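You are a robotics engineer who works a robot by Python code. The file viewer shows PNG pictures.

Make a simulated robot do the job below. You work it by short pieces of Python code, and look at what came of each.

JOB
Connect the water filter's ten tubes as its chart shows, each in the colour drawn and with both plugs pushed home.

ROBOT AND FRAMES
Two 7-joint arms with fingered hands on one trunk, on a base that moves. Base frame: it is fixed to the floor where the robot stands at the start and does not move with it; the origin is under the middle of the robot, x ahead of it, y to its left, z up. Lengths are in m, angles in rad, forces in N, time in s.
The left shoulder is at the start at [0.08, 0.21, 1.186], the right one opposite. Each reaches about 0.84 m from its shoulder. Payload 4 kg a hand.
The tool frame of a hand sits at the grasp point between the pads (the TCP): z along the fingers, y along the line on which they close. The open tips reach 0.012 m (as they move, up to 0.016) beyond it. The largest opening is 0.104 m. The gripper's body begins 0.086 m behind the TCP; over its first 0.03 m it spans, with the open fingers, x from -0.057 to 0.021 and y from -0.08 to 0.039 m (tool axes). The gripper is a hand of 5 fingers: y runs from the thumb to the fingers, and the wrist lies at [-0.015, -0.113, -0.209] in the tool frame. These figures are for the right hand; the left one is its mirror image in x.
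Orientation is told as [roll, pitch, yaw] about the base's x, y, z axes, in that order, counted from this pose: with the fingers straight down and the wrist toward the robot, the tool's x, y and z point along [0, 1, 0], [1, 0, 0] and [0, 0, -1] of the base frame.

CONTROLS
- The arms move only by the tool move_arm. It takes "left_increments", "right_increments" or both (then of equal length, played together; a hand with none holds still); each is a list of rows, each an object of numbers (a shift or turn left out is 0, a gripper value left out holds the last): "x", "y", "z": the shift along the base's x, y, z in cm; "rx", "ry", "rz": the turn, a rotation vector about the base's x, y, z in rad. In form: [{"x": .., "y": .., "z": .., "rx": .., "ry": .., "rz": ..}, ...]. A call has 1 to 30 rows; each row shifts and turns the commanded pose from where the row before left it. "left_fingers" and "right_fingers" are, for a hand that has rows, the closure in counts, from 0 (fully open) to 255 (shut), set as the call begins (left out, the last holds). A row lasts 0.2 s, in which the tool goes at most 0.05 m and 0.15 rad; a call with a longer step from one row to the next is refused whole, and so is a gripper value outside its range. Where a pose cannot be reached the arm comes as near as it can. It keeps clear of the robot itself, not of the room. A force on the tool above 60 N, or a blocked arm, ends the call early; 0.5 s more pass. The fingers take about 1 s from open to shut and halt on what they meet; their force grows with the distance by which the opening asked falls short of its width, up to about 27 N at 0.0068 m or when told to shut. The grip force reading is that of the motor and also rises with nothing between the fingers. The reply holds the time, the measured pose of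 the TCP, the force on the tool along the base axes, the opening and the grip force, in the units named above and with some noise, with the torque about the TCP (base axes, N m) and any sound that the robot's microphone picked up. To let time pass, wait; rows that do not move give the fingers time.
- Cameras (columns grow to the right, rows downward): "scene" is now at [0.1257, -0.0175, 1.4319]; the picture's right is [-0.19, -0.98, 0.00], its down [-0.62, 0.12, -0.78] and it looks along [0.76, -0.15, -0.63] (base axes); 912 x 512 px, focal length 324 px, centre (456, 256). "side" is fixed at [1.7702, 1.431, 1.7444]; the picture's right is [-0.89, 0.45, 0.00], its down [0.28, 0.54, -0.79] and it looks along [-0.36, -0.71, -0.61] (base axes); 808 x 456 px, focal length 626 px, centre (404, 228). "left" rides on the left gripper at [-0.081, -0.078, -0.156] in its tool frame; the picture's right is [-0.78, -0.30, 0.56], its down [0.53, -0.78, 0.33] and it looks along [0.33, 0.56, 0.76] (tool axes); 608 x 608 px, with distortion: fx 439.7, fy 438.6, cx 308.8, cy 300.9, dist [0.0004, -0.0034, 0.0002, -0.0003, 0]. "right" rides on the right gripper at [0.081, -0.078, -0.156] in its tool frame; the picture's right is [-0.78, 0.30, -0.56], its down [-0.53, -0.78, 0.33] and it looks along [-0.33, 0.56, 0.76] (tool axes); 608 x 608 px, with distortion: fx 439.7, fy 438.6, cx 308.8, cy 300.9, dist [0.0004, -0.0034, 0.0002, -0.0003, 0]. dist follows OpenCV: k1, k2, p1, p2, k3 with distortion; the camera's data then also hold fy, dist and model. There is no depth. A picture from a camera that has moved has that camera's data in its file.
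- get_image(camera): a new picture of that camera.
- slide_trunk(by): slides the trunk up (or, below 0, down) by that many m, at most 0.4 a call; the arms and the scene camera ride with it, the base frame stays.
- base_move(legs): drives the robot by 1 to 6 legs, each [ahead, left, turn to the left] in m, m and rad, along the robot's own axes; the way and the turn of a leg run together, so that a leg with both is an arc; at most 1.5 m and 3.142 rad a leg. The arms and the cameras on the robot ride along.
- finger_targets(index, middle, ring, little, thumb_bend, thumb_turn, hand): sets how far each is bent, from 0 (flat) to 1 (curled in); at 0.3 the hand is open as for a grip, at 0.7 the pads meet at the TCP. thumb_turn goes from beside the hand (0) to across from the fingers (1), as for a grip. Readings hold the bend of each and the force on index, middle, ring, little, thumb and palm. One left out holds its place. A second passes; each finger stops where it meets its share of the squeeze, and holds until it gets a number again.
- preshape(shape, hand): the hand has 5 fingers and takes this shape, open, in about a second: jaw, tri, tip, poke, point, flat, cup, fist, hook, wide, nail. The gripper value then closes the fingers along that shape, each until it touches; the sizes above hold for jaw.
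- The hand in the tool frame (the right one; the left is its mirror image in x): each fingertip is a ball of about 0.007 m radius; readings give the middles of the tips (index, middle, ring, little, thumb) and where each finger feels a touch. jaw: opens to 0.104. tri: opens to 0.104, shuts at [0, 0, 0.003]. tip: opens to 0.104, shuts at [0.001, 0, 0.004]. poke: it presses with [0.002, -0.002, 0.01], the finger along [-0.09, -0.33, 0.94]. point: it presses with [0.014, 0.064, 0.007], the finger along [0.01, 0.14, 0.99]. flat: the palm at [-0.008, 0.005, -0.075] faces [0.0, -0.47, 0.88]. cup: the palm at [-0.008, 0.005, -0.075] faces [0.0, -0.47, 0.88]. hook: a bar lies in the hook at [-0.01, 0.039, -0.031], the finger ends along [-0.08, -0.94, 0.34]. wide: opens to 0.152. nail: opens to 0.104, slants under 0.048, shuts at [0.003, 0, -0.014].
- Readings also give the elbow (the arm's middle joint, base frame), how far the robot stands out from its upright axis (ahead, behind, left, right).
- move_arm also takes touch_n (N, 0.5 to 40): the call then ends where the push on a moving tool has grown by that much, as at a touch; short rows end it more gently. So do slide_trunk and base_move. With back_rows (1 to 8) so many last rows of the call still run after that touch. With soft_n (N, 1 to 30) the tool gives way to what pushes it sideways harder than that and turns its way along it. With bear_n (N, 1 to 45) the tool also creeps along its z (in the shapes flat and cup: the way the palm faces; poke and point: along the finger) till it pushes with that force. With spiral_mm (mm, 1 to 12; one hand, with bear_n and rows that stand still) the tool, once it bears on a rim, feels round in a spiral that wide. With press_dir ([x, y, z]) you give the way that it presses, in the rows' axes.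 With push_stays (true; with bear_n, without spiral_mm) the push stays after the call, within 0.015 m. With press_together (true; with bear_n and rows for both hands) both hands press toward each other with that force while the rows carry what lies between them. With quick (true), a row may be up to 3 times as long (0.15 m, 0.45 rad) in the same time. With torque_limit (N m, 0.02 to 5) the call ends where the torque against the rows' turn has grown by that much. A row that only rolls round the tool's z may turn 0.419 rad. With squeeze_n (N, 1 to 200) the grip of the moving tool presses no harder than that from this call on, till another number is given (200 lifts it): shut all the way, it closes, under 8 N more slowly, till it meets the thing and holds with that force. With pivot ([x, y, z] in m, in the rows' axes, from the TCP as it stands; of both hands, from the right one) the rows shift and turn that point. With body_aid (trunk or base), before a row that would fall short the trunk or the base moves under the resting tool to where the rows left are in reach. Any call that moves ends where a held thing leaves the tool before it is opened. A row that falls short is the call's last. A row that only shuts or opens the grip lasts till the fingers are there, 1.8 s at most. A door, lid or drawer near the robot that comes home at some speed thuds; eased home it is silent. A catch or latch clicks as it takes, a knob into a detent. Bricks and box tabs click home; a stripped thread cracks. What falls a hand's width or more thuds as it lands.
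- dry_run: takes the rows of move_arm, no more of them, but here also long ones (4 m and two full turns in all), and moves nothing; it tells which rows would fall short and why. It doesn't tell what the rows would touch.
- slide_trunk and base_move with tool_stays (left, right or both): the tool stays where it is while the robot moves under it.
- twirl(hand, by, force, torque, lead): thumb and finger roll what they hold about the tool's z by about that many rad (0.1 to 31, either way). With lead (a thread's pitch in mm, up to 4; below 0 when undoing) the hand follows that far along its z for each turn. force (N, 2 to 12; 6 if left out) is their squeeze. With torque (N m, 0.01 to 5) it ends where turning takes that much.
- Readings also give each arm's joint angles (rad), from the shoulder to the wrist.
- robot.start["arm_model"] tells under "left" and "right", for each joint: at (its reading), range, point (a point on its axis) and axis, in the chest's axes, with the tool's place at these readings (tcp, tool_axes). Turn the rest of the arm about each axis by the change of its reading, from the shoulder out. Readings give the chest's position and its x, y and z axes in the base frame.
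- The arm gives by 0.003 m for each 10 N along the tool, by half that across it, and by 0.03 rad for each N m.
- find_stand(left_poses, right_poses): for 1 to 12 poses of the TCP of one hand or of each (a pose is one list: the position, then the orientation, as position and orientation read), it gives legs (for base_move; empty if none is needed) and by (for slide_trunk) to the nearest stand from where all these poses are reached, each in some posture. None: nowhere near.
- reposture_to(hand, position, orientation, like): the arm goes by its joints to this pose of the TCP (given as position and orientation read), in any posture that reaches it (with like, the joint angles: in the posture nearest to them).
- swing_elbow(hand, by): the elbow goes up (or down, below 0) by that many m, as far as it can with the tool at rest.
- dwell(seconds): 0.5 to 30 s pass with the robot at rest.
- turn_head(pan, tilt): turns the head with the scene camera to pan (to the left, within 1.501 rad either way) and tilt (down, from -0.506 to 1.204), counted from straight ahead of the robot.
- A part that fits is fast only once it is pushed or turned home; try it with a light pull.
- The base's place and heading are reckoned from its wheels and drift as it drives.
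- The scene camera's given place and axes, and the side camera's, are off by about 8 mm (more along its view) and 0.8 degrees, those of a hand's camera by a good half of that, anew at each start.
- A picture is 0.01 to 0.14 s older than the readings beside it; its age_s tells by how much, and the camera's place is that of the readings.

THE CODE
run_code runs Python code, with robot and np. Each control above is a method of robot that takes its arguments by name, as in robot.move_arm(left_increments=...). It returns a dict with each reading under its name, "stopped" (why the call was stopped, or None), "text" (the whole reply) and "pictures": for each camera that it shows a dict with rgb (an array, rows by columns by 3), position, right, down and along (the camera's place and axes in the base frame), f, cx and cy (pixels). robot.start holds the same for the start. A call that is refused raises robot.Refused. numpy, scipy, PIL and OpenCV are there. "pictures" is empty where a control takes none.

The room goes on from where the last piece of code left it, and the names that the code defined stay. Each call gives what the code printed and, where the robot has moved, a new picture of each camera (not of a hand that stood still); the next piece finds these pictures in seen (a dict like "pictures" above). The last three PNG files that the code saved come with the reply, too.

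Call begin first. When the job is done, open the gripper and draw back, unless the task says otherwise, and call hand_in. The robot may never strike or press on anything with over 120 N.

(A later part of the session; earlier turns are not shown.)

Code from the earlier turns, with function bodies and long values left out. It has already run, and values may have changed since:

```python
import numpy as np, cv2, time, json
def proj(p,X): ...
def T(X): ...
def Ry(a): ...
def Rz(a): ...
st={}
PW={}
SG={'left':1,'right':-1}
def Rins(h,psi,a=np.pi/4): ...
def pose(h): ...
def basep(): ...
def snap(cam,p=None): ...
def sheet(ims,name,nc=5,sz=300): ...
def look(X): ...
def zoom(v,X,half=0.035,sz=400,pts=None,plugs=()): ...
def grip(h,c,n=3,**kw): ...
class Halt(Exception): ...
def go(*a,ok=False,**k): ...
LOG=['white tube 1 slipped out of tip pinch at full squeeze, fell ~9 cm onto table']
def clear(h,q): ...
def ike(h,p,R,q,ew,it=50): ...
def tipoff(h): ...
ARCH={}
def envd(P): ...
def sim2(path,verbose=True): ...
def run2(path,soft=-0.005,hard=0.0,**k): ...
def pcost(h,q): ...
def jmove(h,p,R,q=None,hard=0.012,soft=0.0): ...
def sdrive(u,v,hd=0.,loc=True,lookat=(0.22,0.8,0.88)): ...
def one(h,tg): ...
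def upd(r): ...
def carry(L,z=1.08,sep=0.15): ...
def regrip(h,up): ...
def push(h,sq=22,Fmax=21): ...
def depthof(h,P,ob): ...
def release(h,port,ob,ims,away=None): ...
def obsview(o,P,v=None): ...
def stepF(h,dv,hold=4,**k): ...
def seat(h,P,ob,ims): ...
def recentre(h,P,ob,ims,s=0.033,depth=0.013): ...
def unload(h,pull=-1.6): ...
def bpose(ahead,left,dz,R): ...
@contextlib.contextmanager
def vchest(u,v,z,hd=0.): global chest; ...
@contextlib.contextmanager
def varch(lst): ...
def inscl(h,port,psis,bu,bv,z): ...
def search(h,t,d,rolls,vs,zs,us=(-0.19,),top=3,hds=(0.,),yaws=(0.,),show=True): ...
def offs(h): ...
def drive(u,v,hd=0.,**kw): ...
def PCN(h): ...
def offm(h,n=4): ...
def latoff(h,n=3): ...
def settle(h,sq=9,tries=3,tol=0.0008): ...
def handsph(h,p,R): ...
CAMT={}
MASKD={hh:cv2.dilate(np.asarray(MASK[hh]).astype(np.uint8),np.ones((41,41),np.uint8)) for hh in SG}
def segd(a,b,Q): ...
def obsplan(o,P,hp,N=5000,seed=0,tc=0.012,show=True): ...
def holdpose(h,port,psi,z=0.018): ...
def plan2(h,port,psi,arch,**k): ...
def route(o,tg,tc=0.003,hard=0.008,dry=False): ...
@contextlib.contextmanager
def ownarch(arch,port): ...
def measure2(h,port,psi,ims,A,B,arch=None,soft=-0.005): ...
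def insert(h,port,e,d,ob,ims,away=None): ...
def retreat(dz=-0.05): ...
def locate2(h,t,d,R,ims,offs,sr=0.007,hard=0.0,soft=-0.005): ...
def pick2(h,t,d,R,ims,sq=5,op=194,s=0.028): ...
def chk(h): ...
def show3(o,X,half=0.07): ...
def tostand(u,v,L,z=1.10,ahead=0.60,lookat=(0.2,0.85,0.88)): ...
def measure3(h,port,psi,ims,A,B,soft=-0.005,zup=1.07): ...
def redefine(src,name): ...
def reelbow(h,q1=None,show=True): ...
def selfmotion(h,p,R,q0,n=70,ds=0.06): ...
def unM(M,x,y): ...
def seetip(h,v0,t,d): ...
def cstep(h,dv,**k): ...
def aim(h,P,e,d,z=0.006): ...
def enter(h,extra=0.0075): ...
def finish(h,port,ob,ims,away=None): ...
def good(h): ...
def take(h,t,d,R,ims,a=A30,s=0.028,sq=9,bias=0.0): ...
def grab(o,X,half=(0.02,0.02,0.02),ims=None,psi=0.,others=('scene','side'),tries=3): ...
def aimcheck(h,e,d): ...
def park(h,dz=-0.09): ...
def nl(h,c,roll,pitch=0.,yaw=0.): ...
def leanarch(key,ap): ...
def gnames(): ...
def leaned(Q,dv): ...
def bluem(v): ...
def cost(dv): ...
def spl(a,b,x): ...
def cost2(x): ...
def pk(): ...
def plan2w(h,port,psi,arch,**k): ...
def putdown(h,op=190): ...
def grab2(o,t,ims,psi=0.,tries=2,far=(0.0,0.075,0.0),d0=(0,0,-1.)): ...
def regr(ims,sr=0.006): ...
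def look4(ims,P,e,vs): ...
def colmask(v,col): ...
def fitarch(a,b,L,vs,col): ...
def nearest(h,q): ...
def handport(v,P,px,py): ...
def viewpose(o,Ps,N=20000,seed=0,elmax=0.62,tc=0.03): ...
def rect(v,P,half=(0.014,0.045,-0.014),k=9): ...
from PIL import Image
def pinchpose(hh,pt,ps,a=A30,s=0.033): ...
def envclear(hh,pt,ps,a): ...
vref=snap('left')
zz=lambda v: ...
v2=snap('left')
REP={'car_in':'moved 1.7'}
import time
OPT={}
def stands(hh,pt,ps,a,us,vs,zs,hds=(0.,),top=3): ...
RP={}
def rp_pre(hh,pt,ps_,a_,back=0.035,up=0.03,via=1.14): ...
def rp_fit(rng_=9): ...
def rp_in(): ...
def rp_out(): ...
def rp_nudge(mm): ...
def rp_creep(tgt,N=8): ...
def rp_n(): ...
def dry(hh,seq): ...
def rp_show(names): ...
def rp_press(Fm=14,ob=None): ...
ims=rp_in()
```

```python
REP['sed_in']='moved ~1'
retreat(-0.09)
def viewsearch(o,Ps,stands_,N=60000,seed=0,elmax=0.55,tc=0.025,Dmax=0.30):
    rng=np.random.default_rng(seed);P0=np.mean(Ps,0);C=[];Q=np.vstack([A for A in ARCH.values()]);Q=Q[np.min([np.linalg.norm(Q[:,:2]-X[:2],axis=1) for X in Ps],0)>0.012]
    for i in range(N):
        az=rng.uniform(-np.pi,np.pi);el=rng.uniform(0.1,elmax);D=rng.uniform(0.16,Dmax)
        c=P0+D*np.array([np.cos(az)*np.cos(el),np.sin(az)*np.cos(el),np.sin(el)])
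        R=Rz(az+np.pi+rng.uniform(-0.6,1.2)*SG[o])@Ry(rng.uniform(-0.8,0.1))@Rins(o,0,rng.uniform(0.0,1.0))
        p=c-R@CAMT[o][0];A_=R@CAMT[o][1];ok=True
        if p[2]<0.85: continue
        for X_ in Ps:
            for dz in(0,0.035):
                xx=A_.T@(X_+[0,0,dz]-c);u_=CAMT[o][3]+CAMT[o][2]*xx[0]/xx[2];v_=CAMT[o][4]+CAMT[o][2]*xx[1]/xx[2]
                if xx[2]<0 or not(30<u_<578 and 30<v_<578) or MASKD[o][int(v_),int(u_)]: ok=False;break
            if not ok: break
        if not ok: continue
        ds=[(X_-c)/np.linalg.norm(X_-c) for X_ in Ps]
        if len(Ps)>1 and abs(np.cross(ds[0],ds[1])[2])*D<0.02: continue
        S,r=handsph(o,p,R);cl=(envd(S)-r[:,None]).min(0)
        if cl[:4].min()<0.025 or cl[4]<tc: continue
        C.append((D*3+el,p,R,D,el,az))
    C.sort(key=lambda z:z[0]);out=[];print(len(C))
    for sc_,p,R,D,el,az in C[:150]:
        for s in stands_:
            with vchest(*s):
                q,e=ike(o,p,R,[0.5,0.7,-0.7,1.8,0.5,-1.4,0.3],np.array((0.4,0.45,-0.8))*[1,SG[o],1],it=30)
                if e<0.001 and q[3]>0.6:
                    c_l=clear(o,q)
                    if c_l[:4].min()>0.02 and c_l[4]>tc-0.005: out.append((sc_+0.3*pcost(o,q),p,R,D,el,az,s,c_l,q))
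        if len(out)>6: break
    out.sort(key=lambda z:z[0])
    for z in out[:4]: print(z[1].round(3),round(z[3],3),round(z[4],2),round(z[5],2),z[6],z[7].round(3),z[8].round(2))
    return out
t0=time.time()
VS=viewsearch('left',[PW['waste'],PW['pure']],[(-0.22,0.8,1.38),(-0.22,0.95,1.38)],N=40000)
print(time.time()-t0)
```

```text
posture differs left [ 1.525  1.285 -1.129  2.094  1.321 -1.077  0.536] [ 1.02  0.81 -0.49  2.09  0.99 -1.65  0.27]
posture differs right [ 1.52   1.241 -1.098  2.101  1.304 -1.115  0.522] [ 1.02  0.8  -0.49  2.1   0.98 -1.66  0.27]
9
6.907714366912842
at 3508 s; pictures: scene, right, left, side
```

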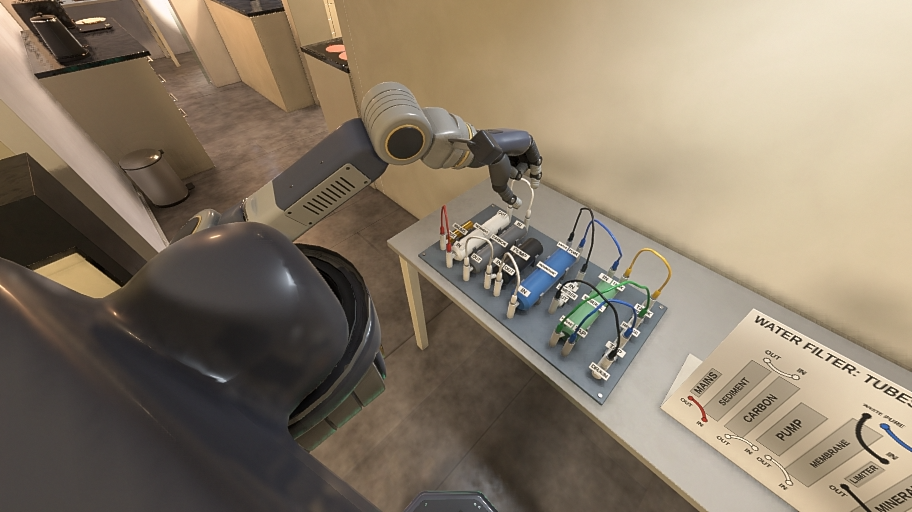

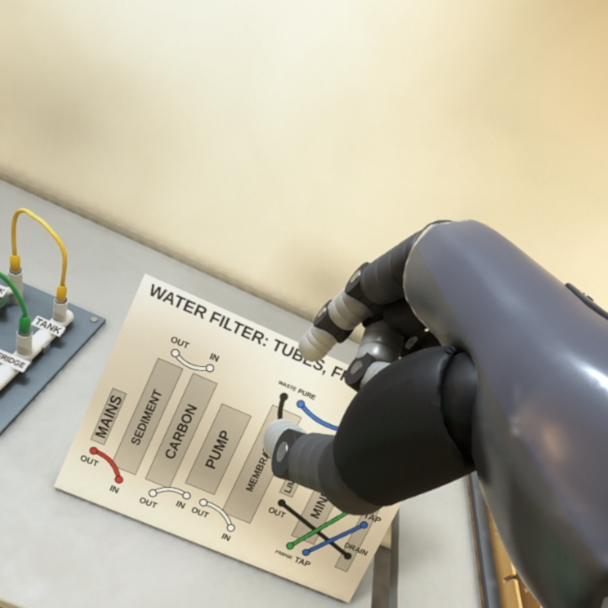

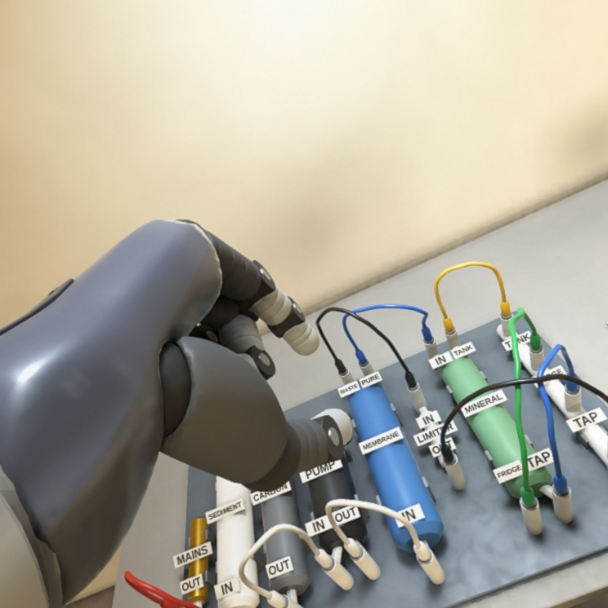

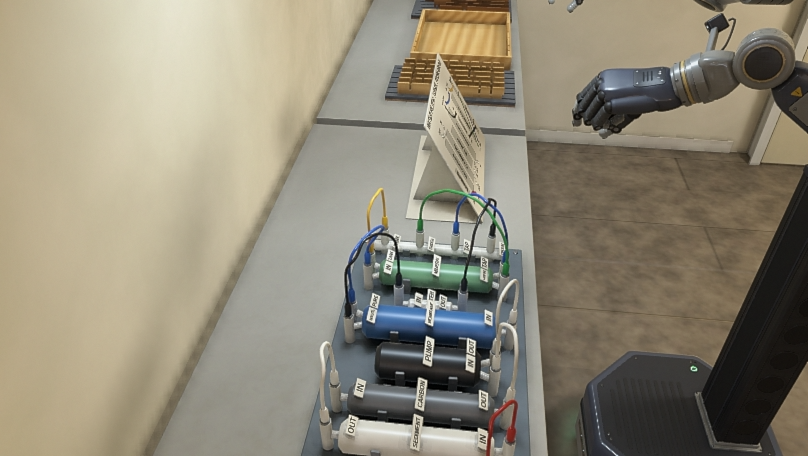

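```python
t0=time.time()
VS=viewsearch('left',[PW['waste'],PW['pure']],[(-0.22,0.8,1.38),(-0.22,0.95,1.38)],N=80000,elmax=0.7,Dmax=0.36,tc=0.02)
s1=stands('left','waste',0.0,0.62,(-0.22,),(0.6,0.7,0.8,0.9),(1.38,1.3))
s2=stands('right','pure',0.9,0.68,(-0.2,),(0.55,0.65,0.75,0.85,0.95),(1.38,1.3))
print([(z[2],z[3],float(z[4][0]),z[4][1]) for z in sorted(OPT['pure'],key=lambda z:z[2]) if z[1]=='right' and z[3]==0.72 and z[2]>0])
print(time.time()-t0)
```

```text
178
[0.359 0.917 0.955] 0.257 0.58 2.8 (-0.22, 0.8, 1.38) [0.14  0.054 0.447 0.287 0.018] [ 1.05  0.69 -1.89  1.22  0.89  0.31 -0.09]
[0.38  0.903 0.961] 0.242 0.66 2.83 (-0.22, 0.8, 1.38) [0.143 0.057 0.433 0.266 0.019] [ 0.93  0.66 -1.79  1.13  0.88  0.36  0.03]
[0.342 0.928 0.932] 0.281 0.58 2.52 (-0.22, 0.95, 1.38) [0.128 0.042 0.463 0.281 0.024] [ 0.58  0.63 -1.49  1.07  2.06 -0.22 -1.37]
[0.342 0.928 0.932] 0.281 0.58 2.52 (-0.22, 0.8, 1.38) [0.128 0.042 0.463 0.281 0.017] [ 0.96  0.63 -1.44  1.05  2.06 -0.62 -1.54]
waste left 0.0 0.62 (np.float64(0.023), 'waste', np.float64(0.005)) 8
   (0.184, -0.22, 0.8, 1.3, 0.0, array([0.098, 0.012, 0.42 , 0.243, 0.011]), array([ 0.65,  0.68, -1.19,  1.21,  0.93, -0.7 ,  0.47]))
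   (0.185, -0.22, 0.8, 1.38, 0.0, array([0.098, 0.012, 0.42 , 0.243, 0.012]), array([ 0.59,  0.67, -1.29,  0.95,  1.17, -0.46,  0.24]))
   (0.189, -0.22, 0.7, 1.38, 0.0, array([0.098, 0.012, 0.42 , 0.243, 0.012]), array([ 0.76,  0.66, -1.16,  0.89,  1.4 , -0.63, -0.18]))
pure right 0.9 0.68 (np.float64(0.021), 'min_tank', np.float64(0.005)) 0
[(0.15, 0.72, -0.028, 'pure'), (0.3, 0.72, -0.013, 'pure'), (0.45, 0.72, -0.015, 'min_tank'), (0.6, 0.72, -0.016, 'min_tank'), (0.75, 0.72, -0.001, 'min_tank'), (0.9, 0.72, 0.021, 'min_tank'), (1.05, 0.72, 0.02, 'waste'), (1.2, 0.72, 0.015, 'waste'), (1.35, 0.72, 0.011, 'waste'), (1.5, 0.72, 0.006, 'waste')]
22.56638813018799
at 3508 s; pictures: none, as the robot has not moved
```

```python
z=VS[2];pv2,Rv2=z[1],z[2]
sdrive(-0.23,0.95,loc=False);look((0.3,0.9,0.88));print(basep())
jmove('left',np.r_[pv2[:2],1.15],Rv2)
b_=route('left',(pv2+[0,0,0.004],Rv2),dry=True,tc=0.018);print(b_[0],len(b_[1]))
if b_[0]>0.015:
    for xx in b_[1]:
        r=go(left=xx[0],right=xx[1],hold=2,quiet=True,touch_n=4)
        if r['stopped']: raise Halt(r['stopped'])
    v=snap('left')
    sheet([zoom(v,PW[n_]+[0,0,0.01],half=0.03) for n_ in('waste','pure','min_in','min_tank','lim_in')],'a.png',nc=5,sz=300)
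```

```text
[-0.2347  0.9508 -0.0011]
Traceback (most recent call last):
  File "code322", line 5, in <module>
    b_=route('left',(pv2+[0,0,0.004],Rv2),dry=True,tc=0.018);print(b_[0],len(b_[1]))
  File "code122", line 15, in route
    if best is None or best[0]<min(tc,c0)-0.01: raise Halt('no route %s'%(None if best is None else round(best[0],3)))
                                                ^^^^^^^^^^^^^^^^^^^^^^^^^^^^^^^^^^^^^^^^^^^^^^^^^^^^^^^^^^^^^^^^^^^^^^
Halt: no route 0.008
at 3517 s; pictures: scene, right, left, side
```

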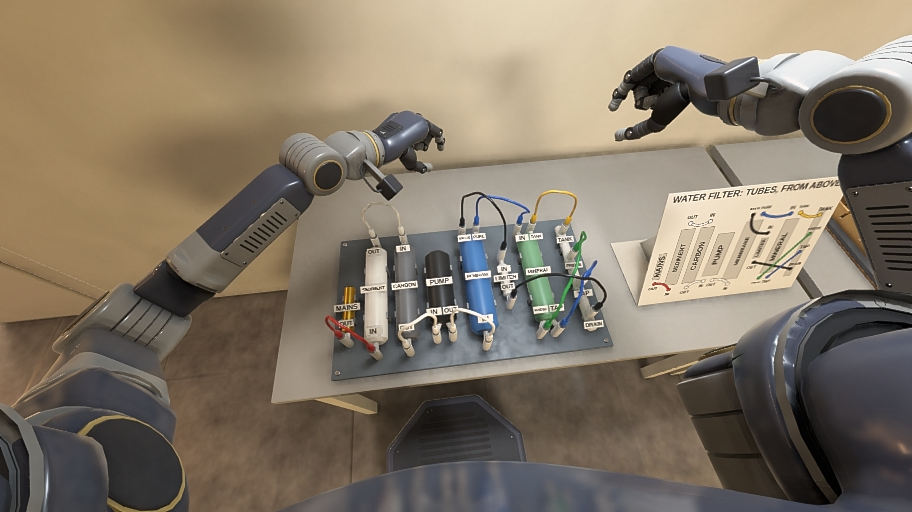

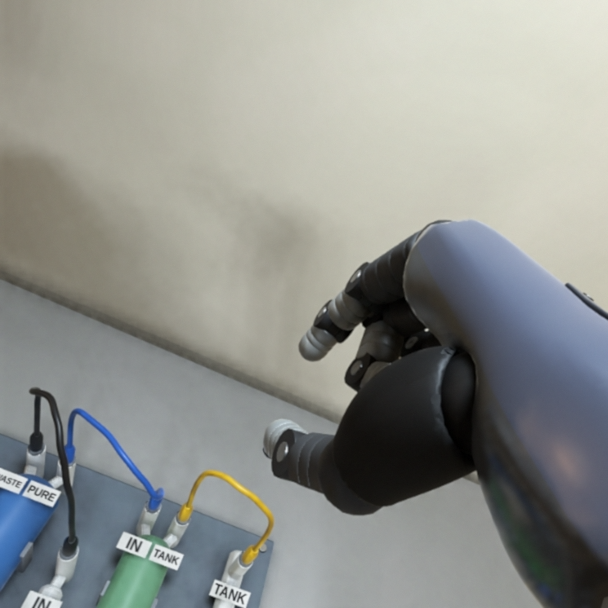

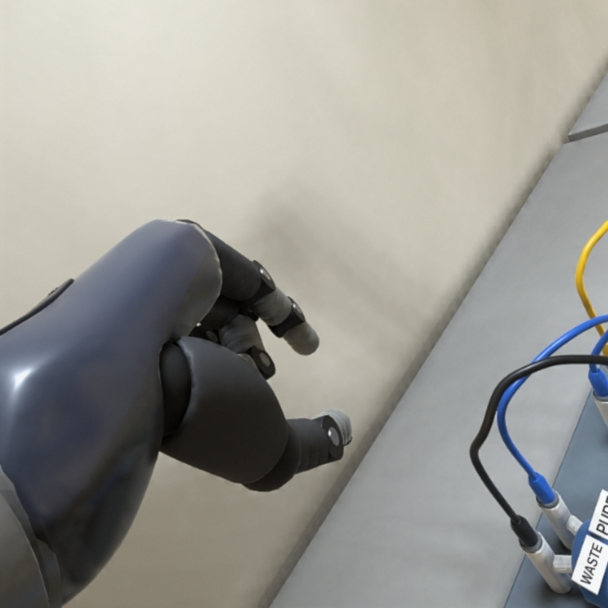

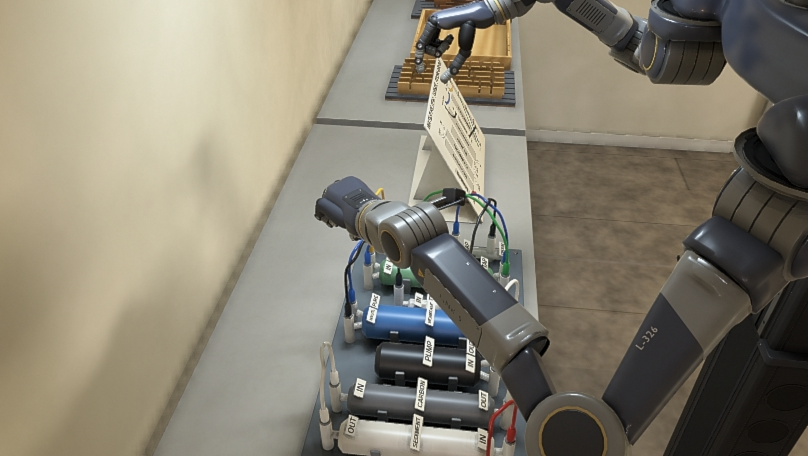

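```python
best=None
for zt in (1.02,1.0,0.98,0.97,0.96,0.95,0.94):
    w=sim2([one('left',(np.r_[pv2[:2],zt],Rv2))],verbose=False)[0];print(zt,w.round(3))
    if w[4]>0.022 and w[2]>0.02 and w[0]<0.002: best=zt
print(best)
r=go(left=(np.r_[pv2[:2],best],Rv2),hold=3,quiet=True,touch_n=4);print(r['stopped'])
v=snap('left')
sheet([zoom(v,PW[n_]+[-0.005,0,0.01],half=0.03) for n_ in('waste','pure','min_in','min_tank')],'a.png',nc=4,sz=380)
```

```text
1.02 [0.    0.291 0.13  0.    0.056]
1.0 [0.    0.288 0.11  0.    0.049]
0.98 [0.    0.29  0.09  0.    0.041]
0.97 [0.    0.291 0.08  0.    0.034]
0.96 [0.    0.292 0.07  0.    0.026]
0.95 [0.    0.289 0.06  0.    0.018]
0.94 [0.    0.29  0.05  0.    0.011]
0.96
None
at 3525 s; pictures: scene, left, side, a.png
```

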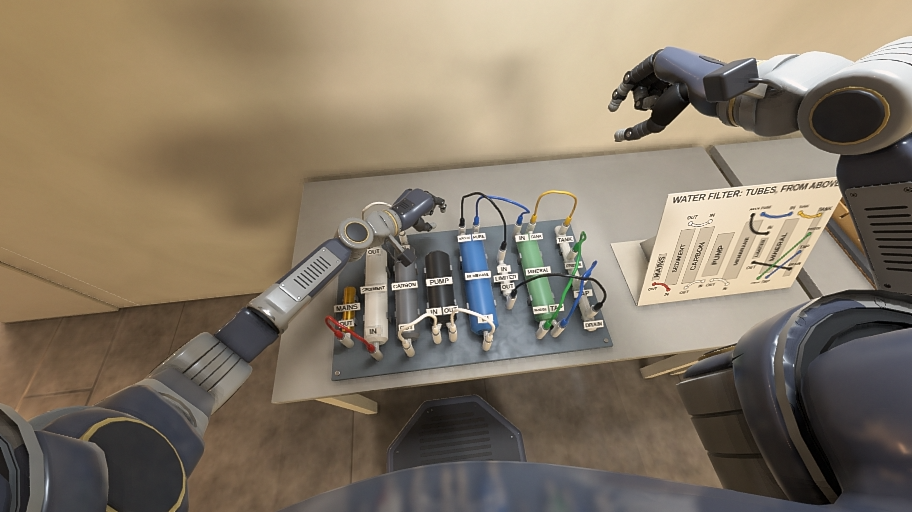

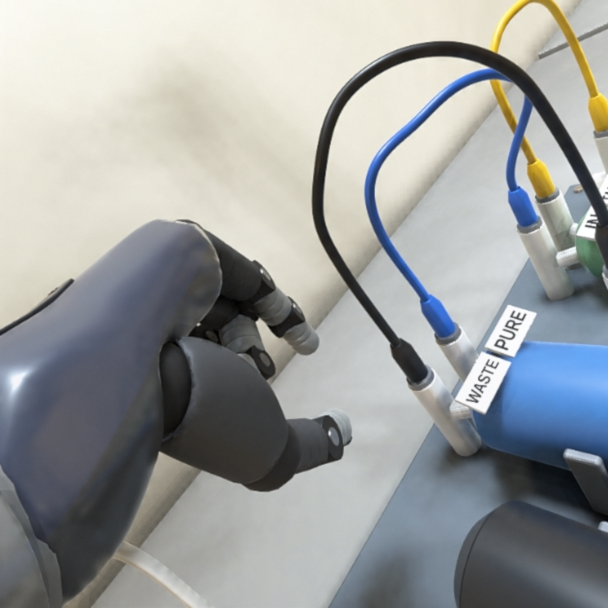

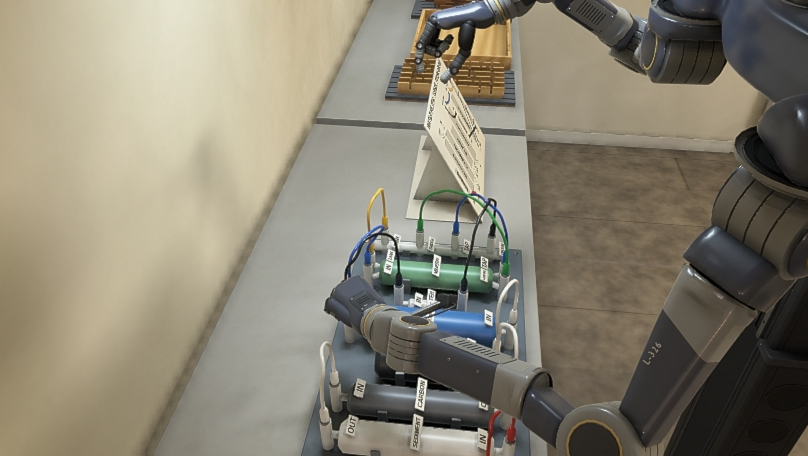

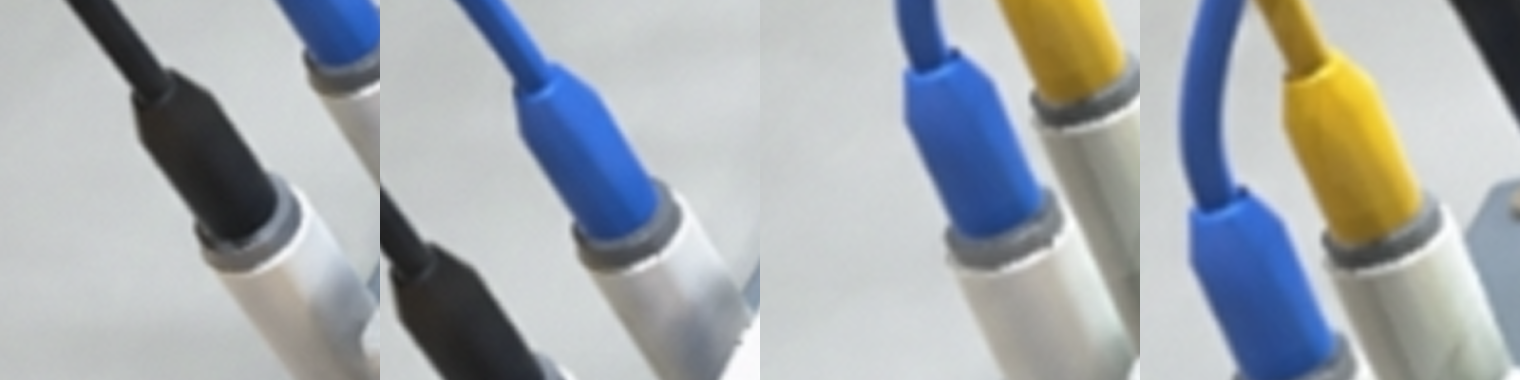

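```python
def rectfit(v,nm,off=(0,0,0)):
    v=dict(v);v['mask']=None;v.pop('_prep',None);P_=PW[nm]+np.array(off)
    w=v['position']-P_;wh=np.r_[w[:2],0];wh/=np.linalg.norm(wh);n=np.cross([0,0,1.],wh)
    im,el=rect(v,P_,half=(0.014,0.045,-0.014),k=9);return im,el
L_=[]
for vv,nm,off in((vref,'car_in',(-0.002,-0.002,0)),(v2,'car_in',(-0.002,-0.002,0)),(v,'waste',(-0.005,0,0)),(v,'pure',(-0.005,0,0)),(v,'min_in',(-0.005,0,0)),(v,'min_tank',(-0.005,0,0))):
    im,el=rectfit(vv,nm,off);print(nm,round(el,2));im=im.copy()
    for k in range(0,im.shape[0],45): im[k,:12]=(255,0,0);im[k,-12:]=(255,0,0)
    L_.append(im)
Image.fromarray(np.hstack(L_)).save('a.png')
```

```text
car_in 0.46
car_in 0.46
waste 0.68
pure 0.63
min_in 0.5
min_tank 0.46
at 3525 s; pictures: a.png
```

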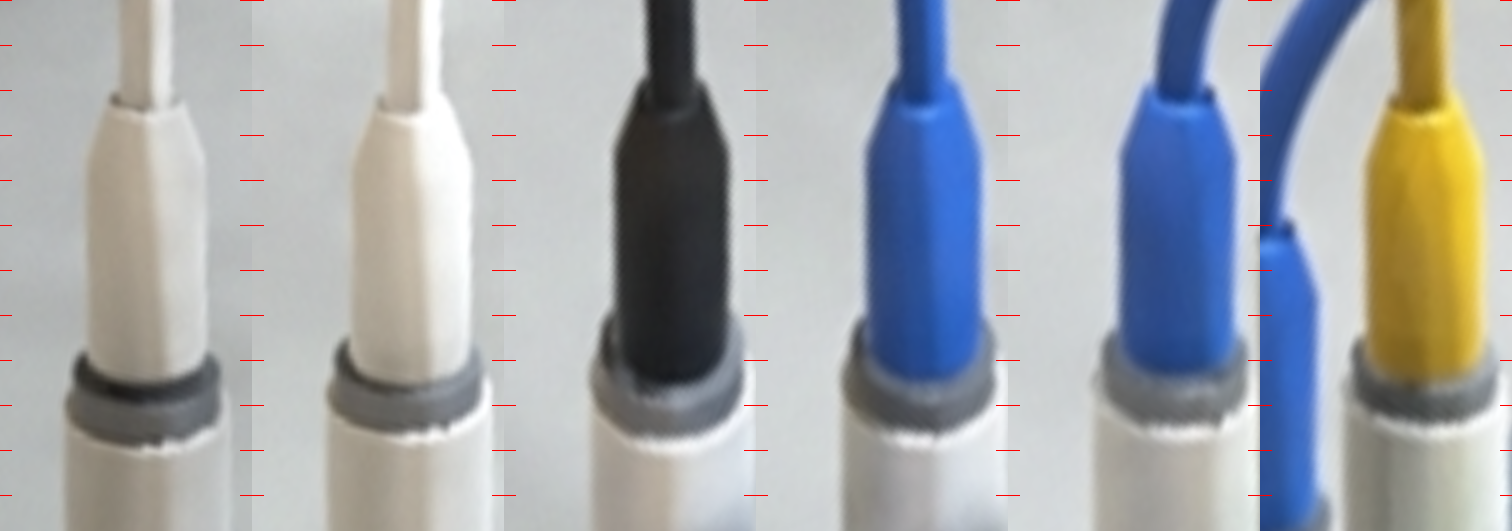

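```python
run2([one('left',(np.r_[pv2[:2],1.15],Rv2))],quiet=True)
retreat(-0.06)
sdrive(-0.40,0.68,loc=False)
for hh in SG: grip(hh,0,n=5)
look((0.25,0.65,0.88))
upd(robot.dwell(seconds=3))
vs_=snap('scene');vsd=snap('side')
ps_=proj(vs_,np.array([[0.0,1.28,0.8],[0.5,1.28,1.05],[0.0,0.0,0.8],[0.3,0.0,1.15]]))
x0,y0=np.maximum(ps_.min(0)-15,0).astype(int);x1,y1=(ps_.max(0)+15).astype(int)
Image.fromarray(cv2.resize(vs_['rgb'][y0:y1,x0:x1],None,fx=3,fy=3,interpolation=cv2.INTER_CUBIC)).save('a.png')
Image.fromarray(cv2.resize(vsd['rgb'][170:456,290:560],None,fx=3,fy=3,interpolation=cv2.INTER_CUBIC)).save('b.png')
print(st['left_finger_gap'],st['right_finger_gap'],pose('left')[0],pose('right')[0]);print(LOG)
```

```text
posture differs left [ 1.524  1.391 -1.066  2.065  1.419 -1.089  0.564] [ 1.14  0.99 -0.6   2.06  1.13 -1.59  0.4 ]
posture differs right [ 1.506  1.375 -1.056  2.072  1.396 -1.107  0.576] [ 1.15  1.   -0.63  2.07  1.13 -1.57  0.42]
0.0983 0.0955 [0.0723 0.9615 1.3233] [0.075  0.4009 1.3215]
['white tube 1 slipped out of tip pinch at full squeeze, fell ~9 cm onto table', 'white tube 2 slipped out of tri grip while carried, fell ~35 cm onto the filter', '846 s: red tube slipped out of a weak (2.6 N) tip pinch while lifted, fell ~25 cm back onto the table', '1971 s: black tube crept out of a tip pinch while hanging and fell onto the filter (lower plug ~15 cm, upper ~50 cm)', 'right hand bent the blue PURE-MINERAL IN arch forward (about 1 N); plugs stayed home']
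at 3552 s; pictures: scene, right, left, side, a.png, b.png
```

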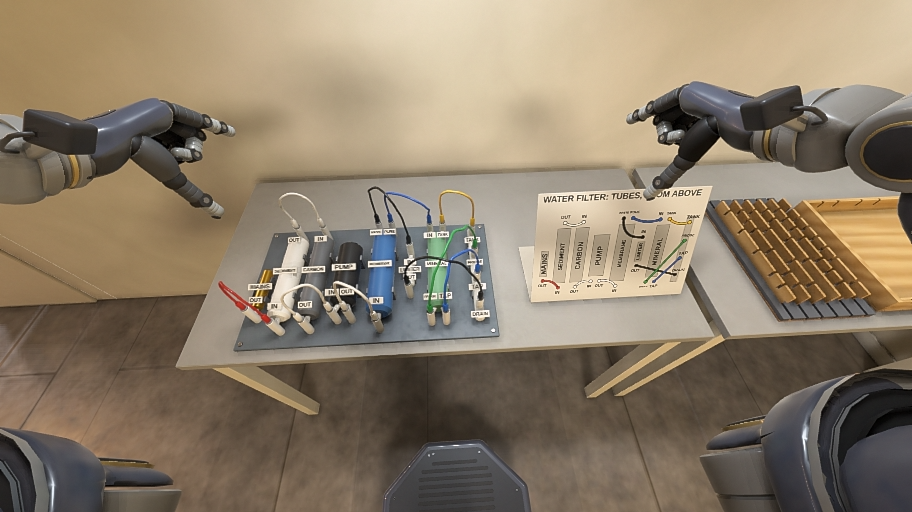

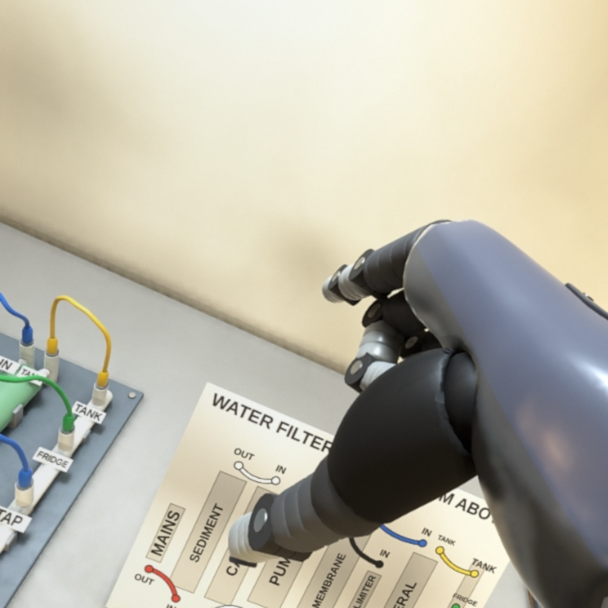

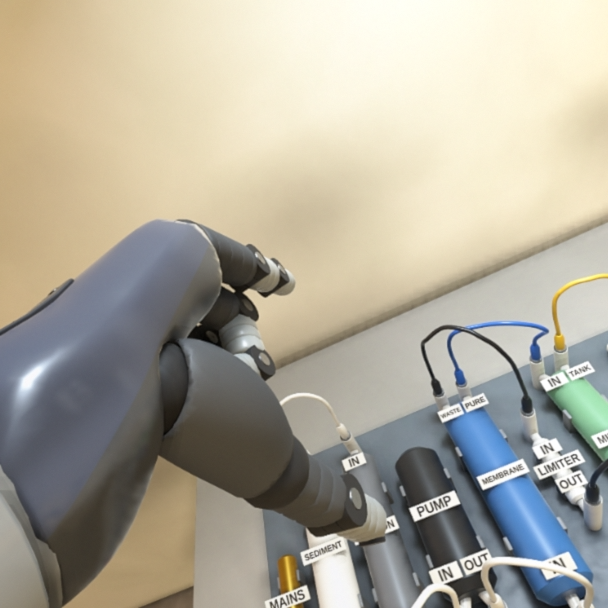

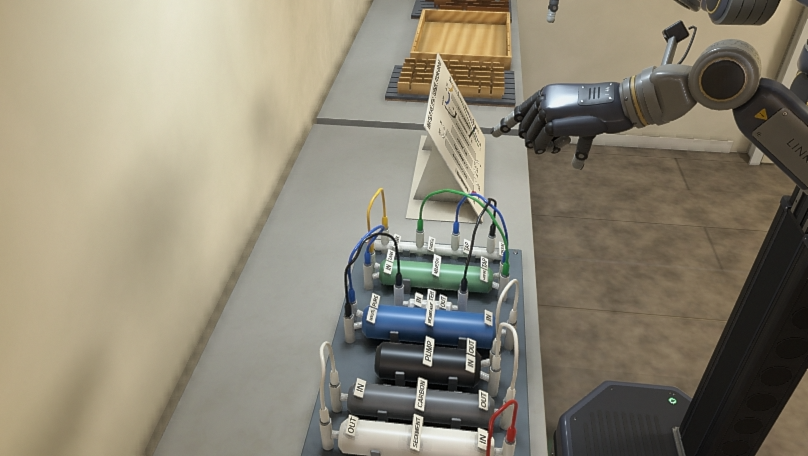

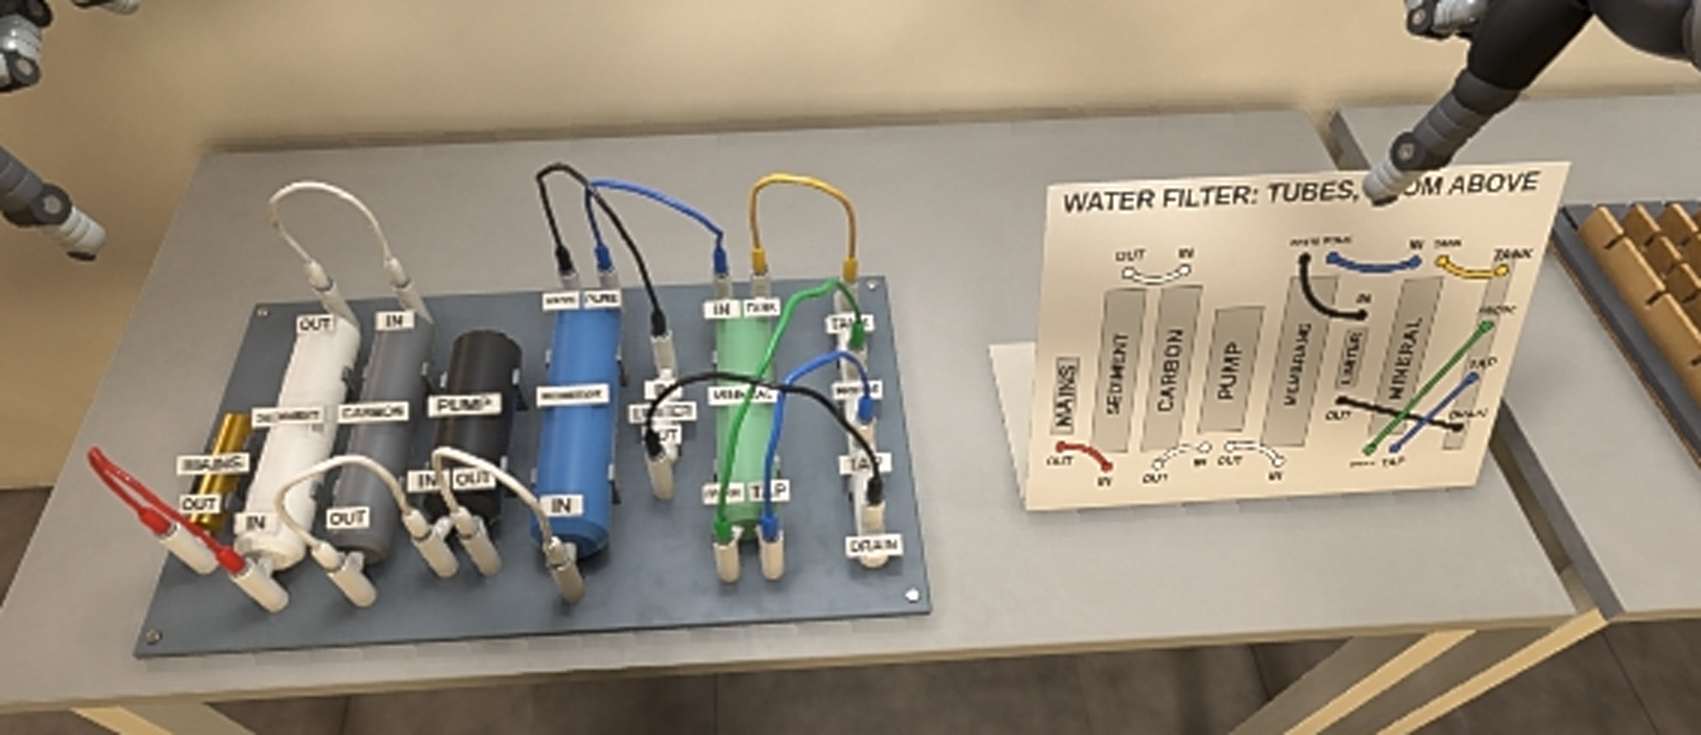

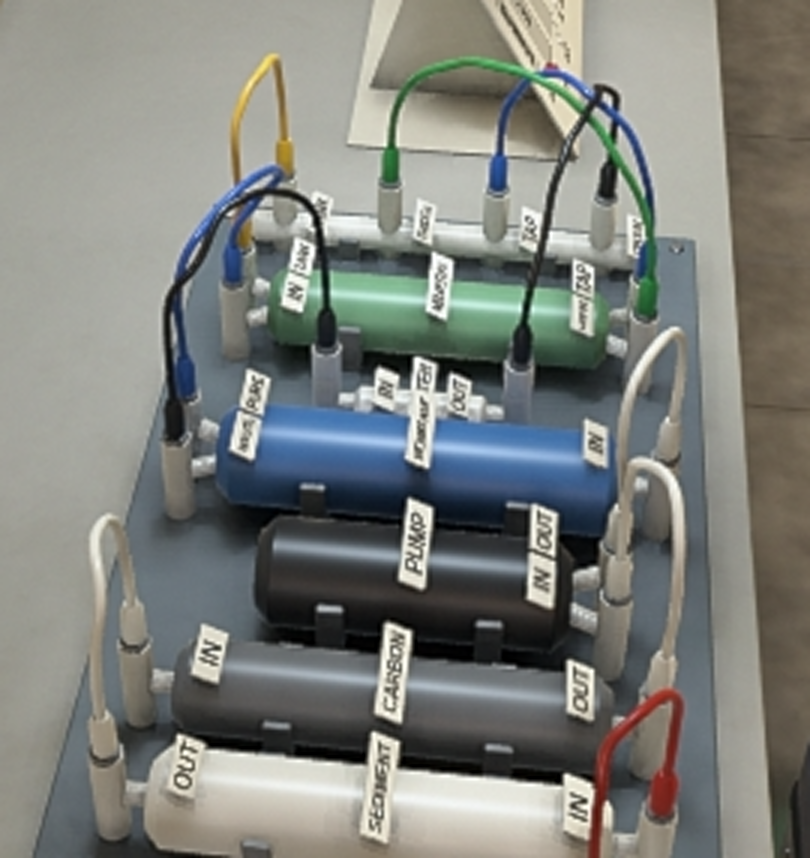

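Request:
hand_in()

```text
Handed in.
```

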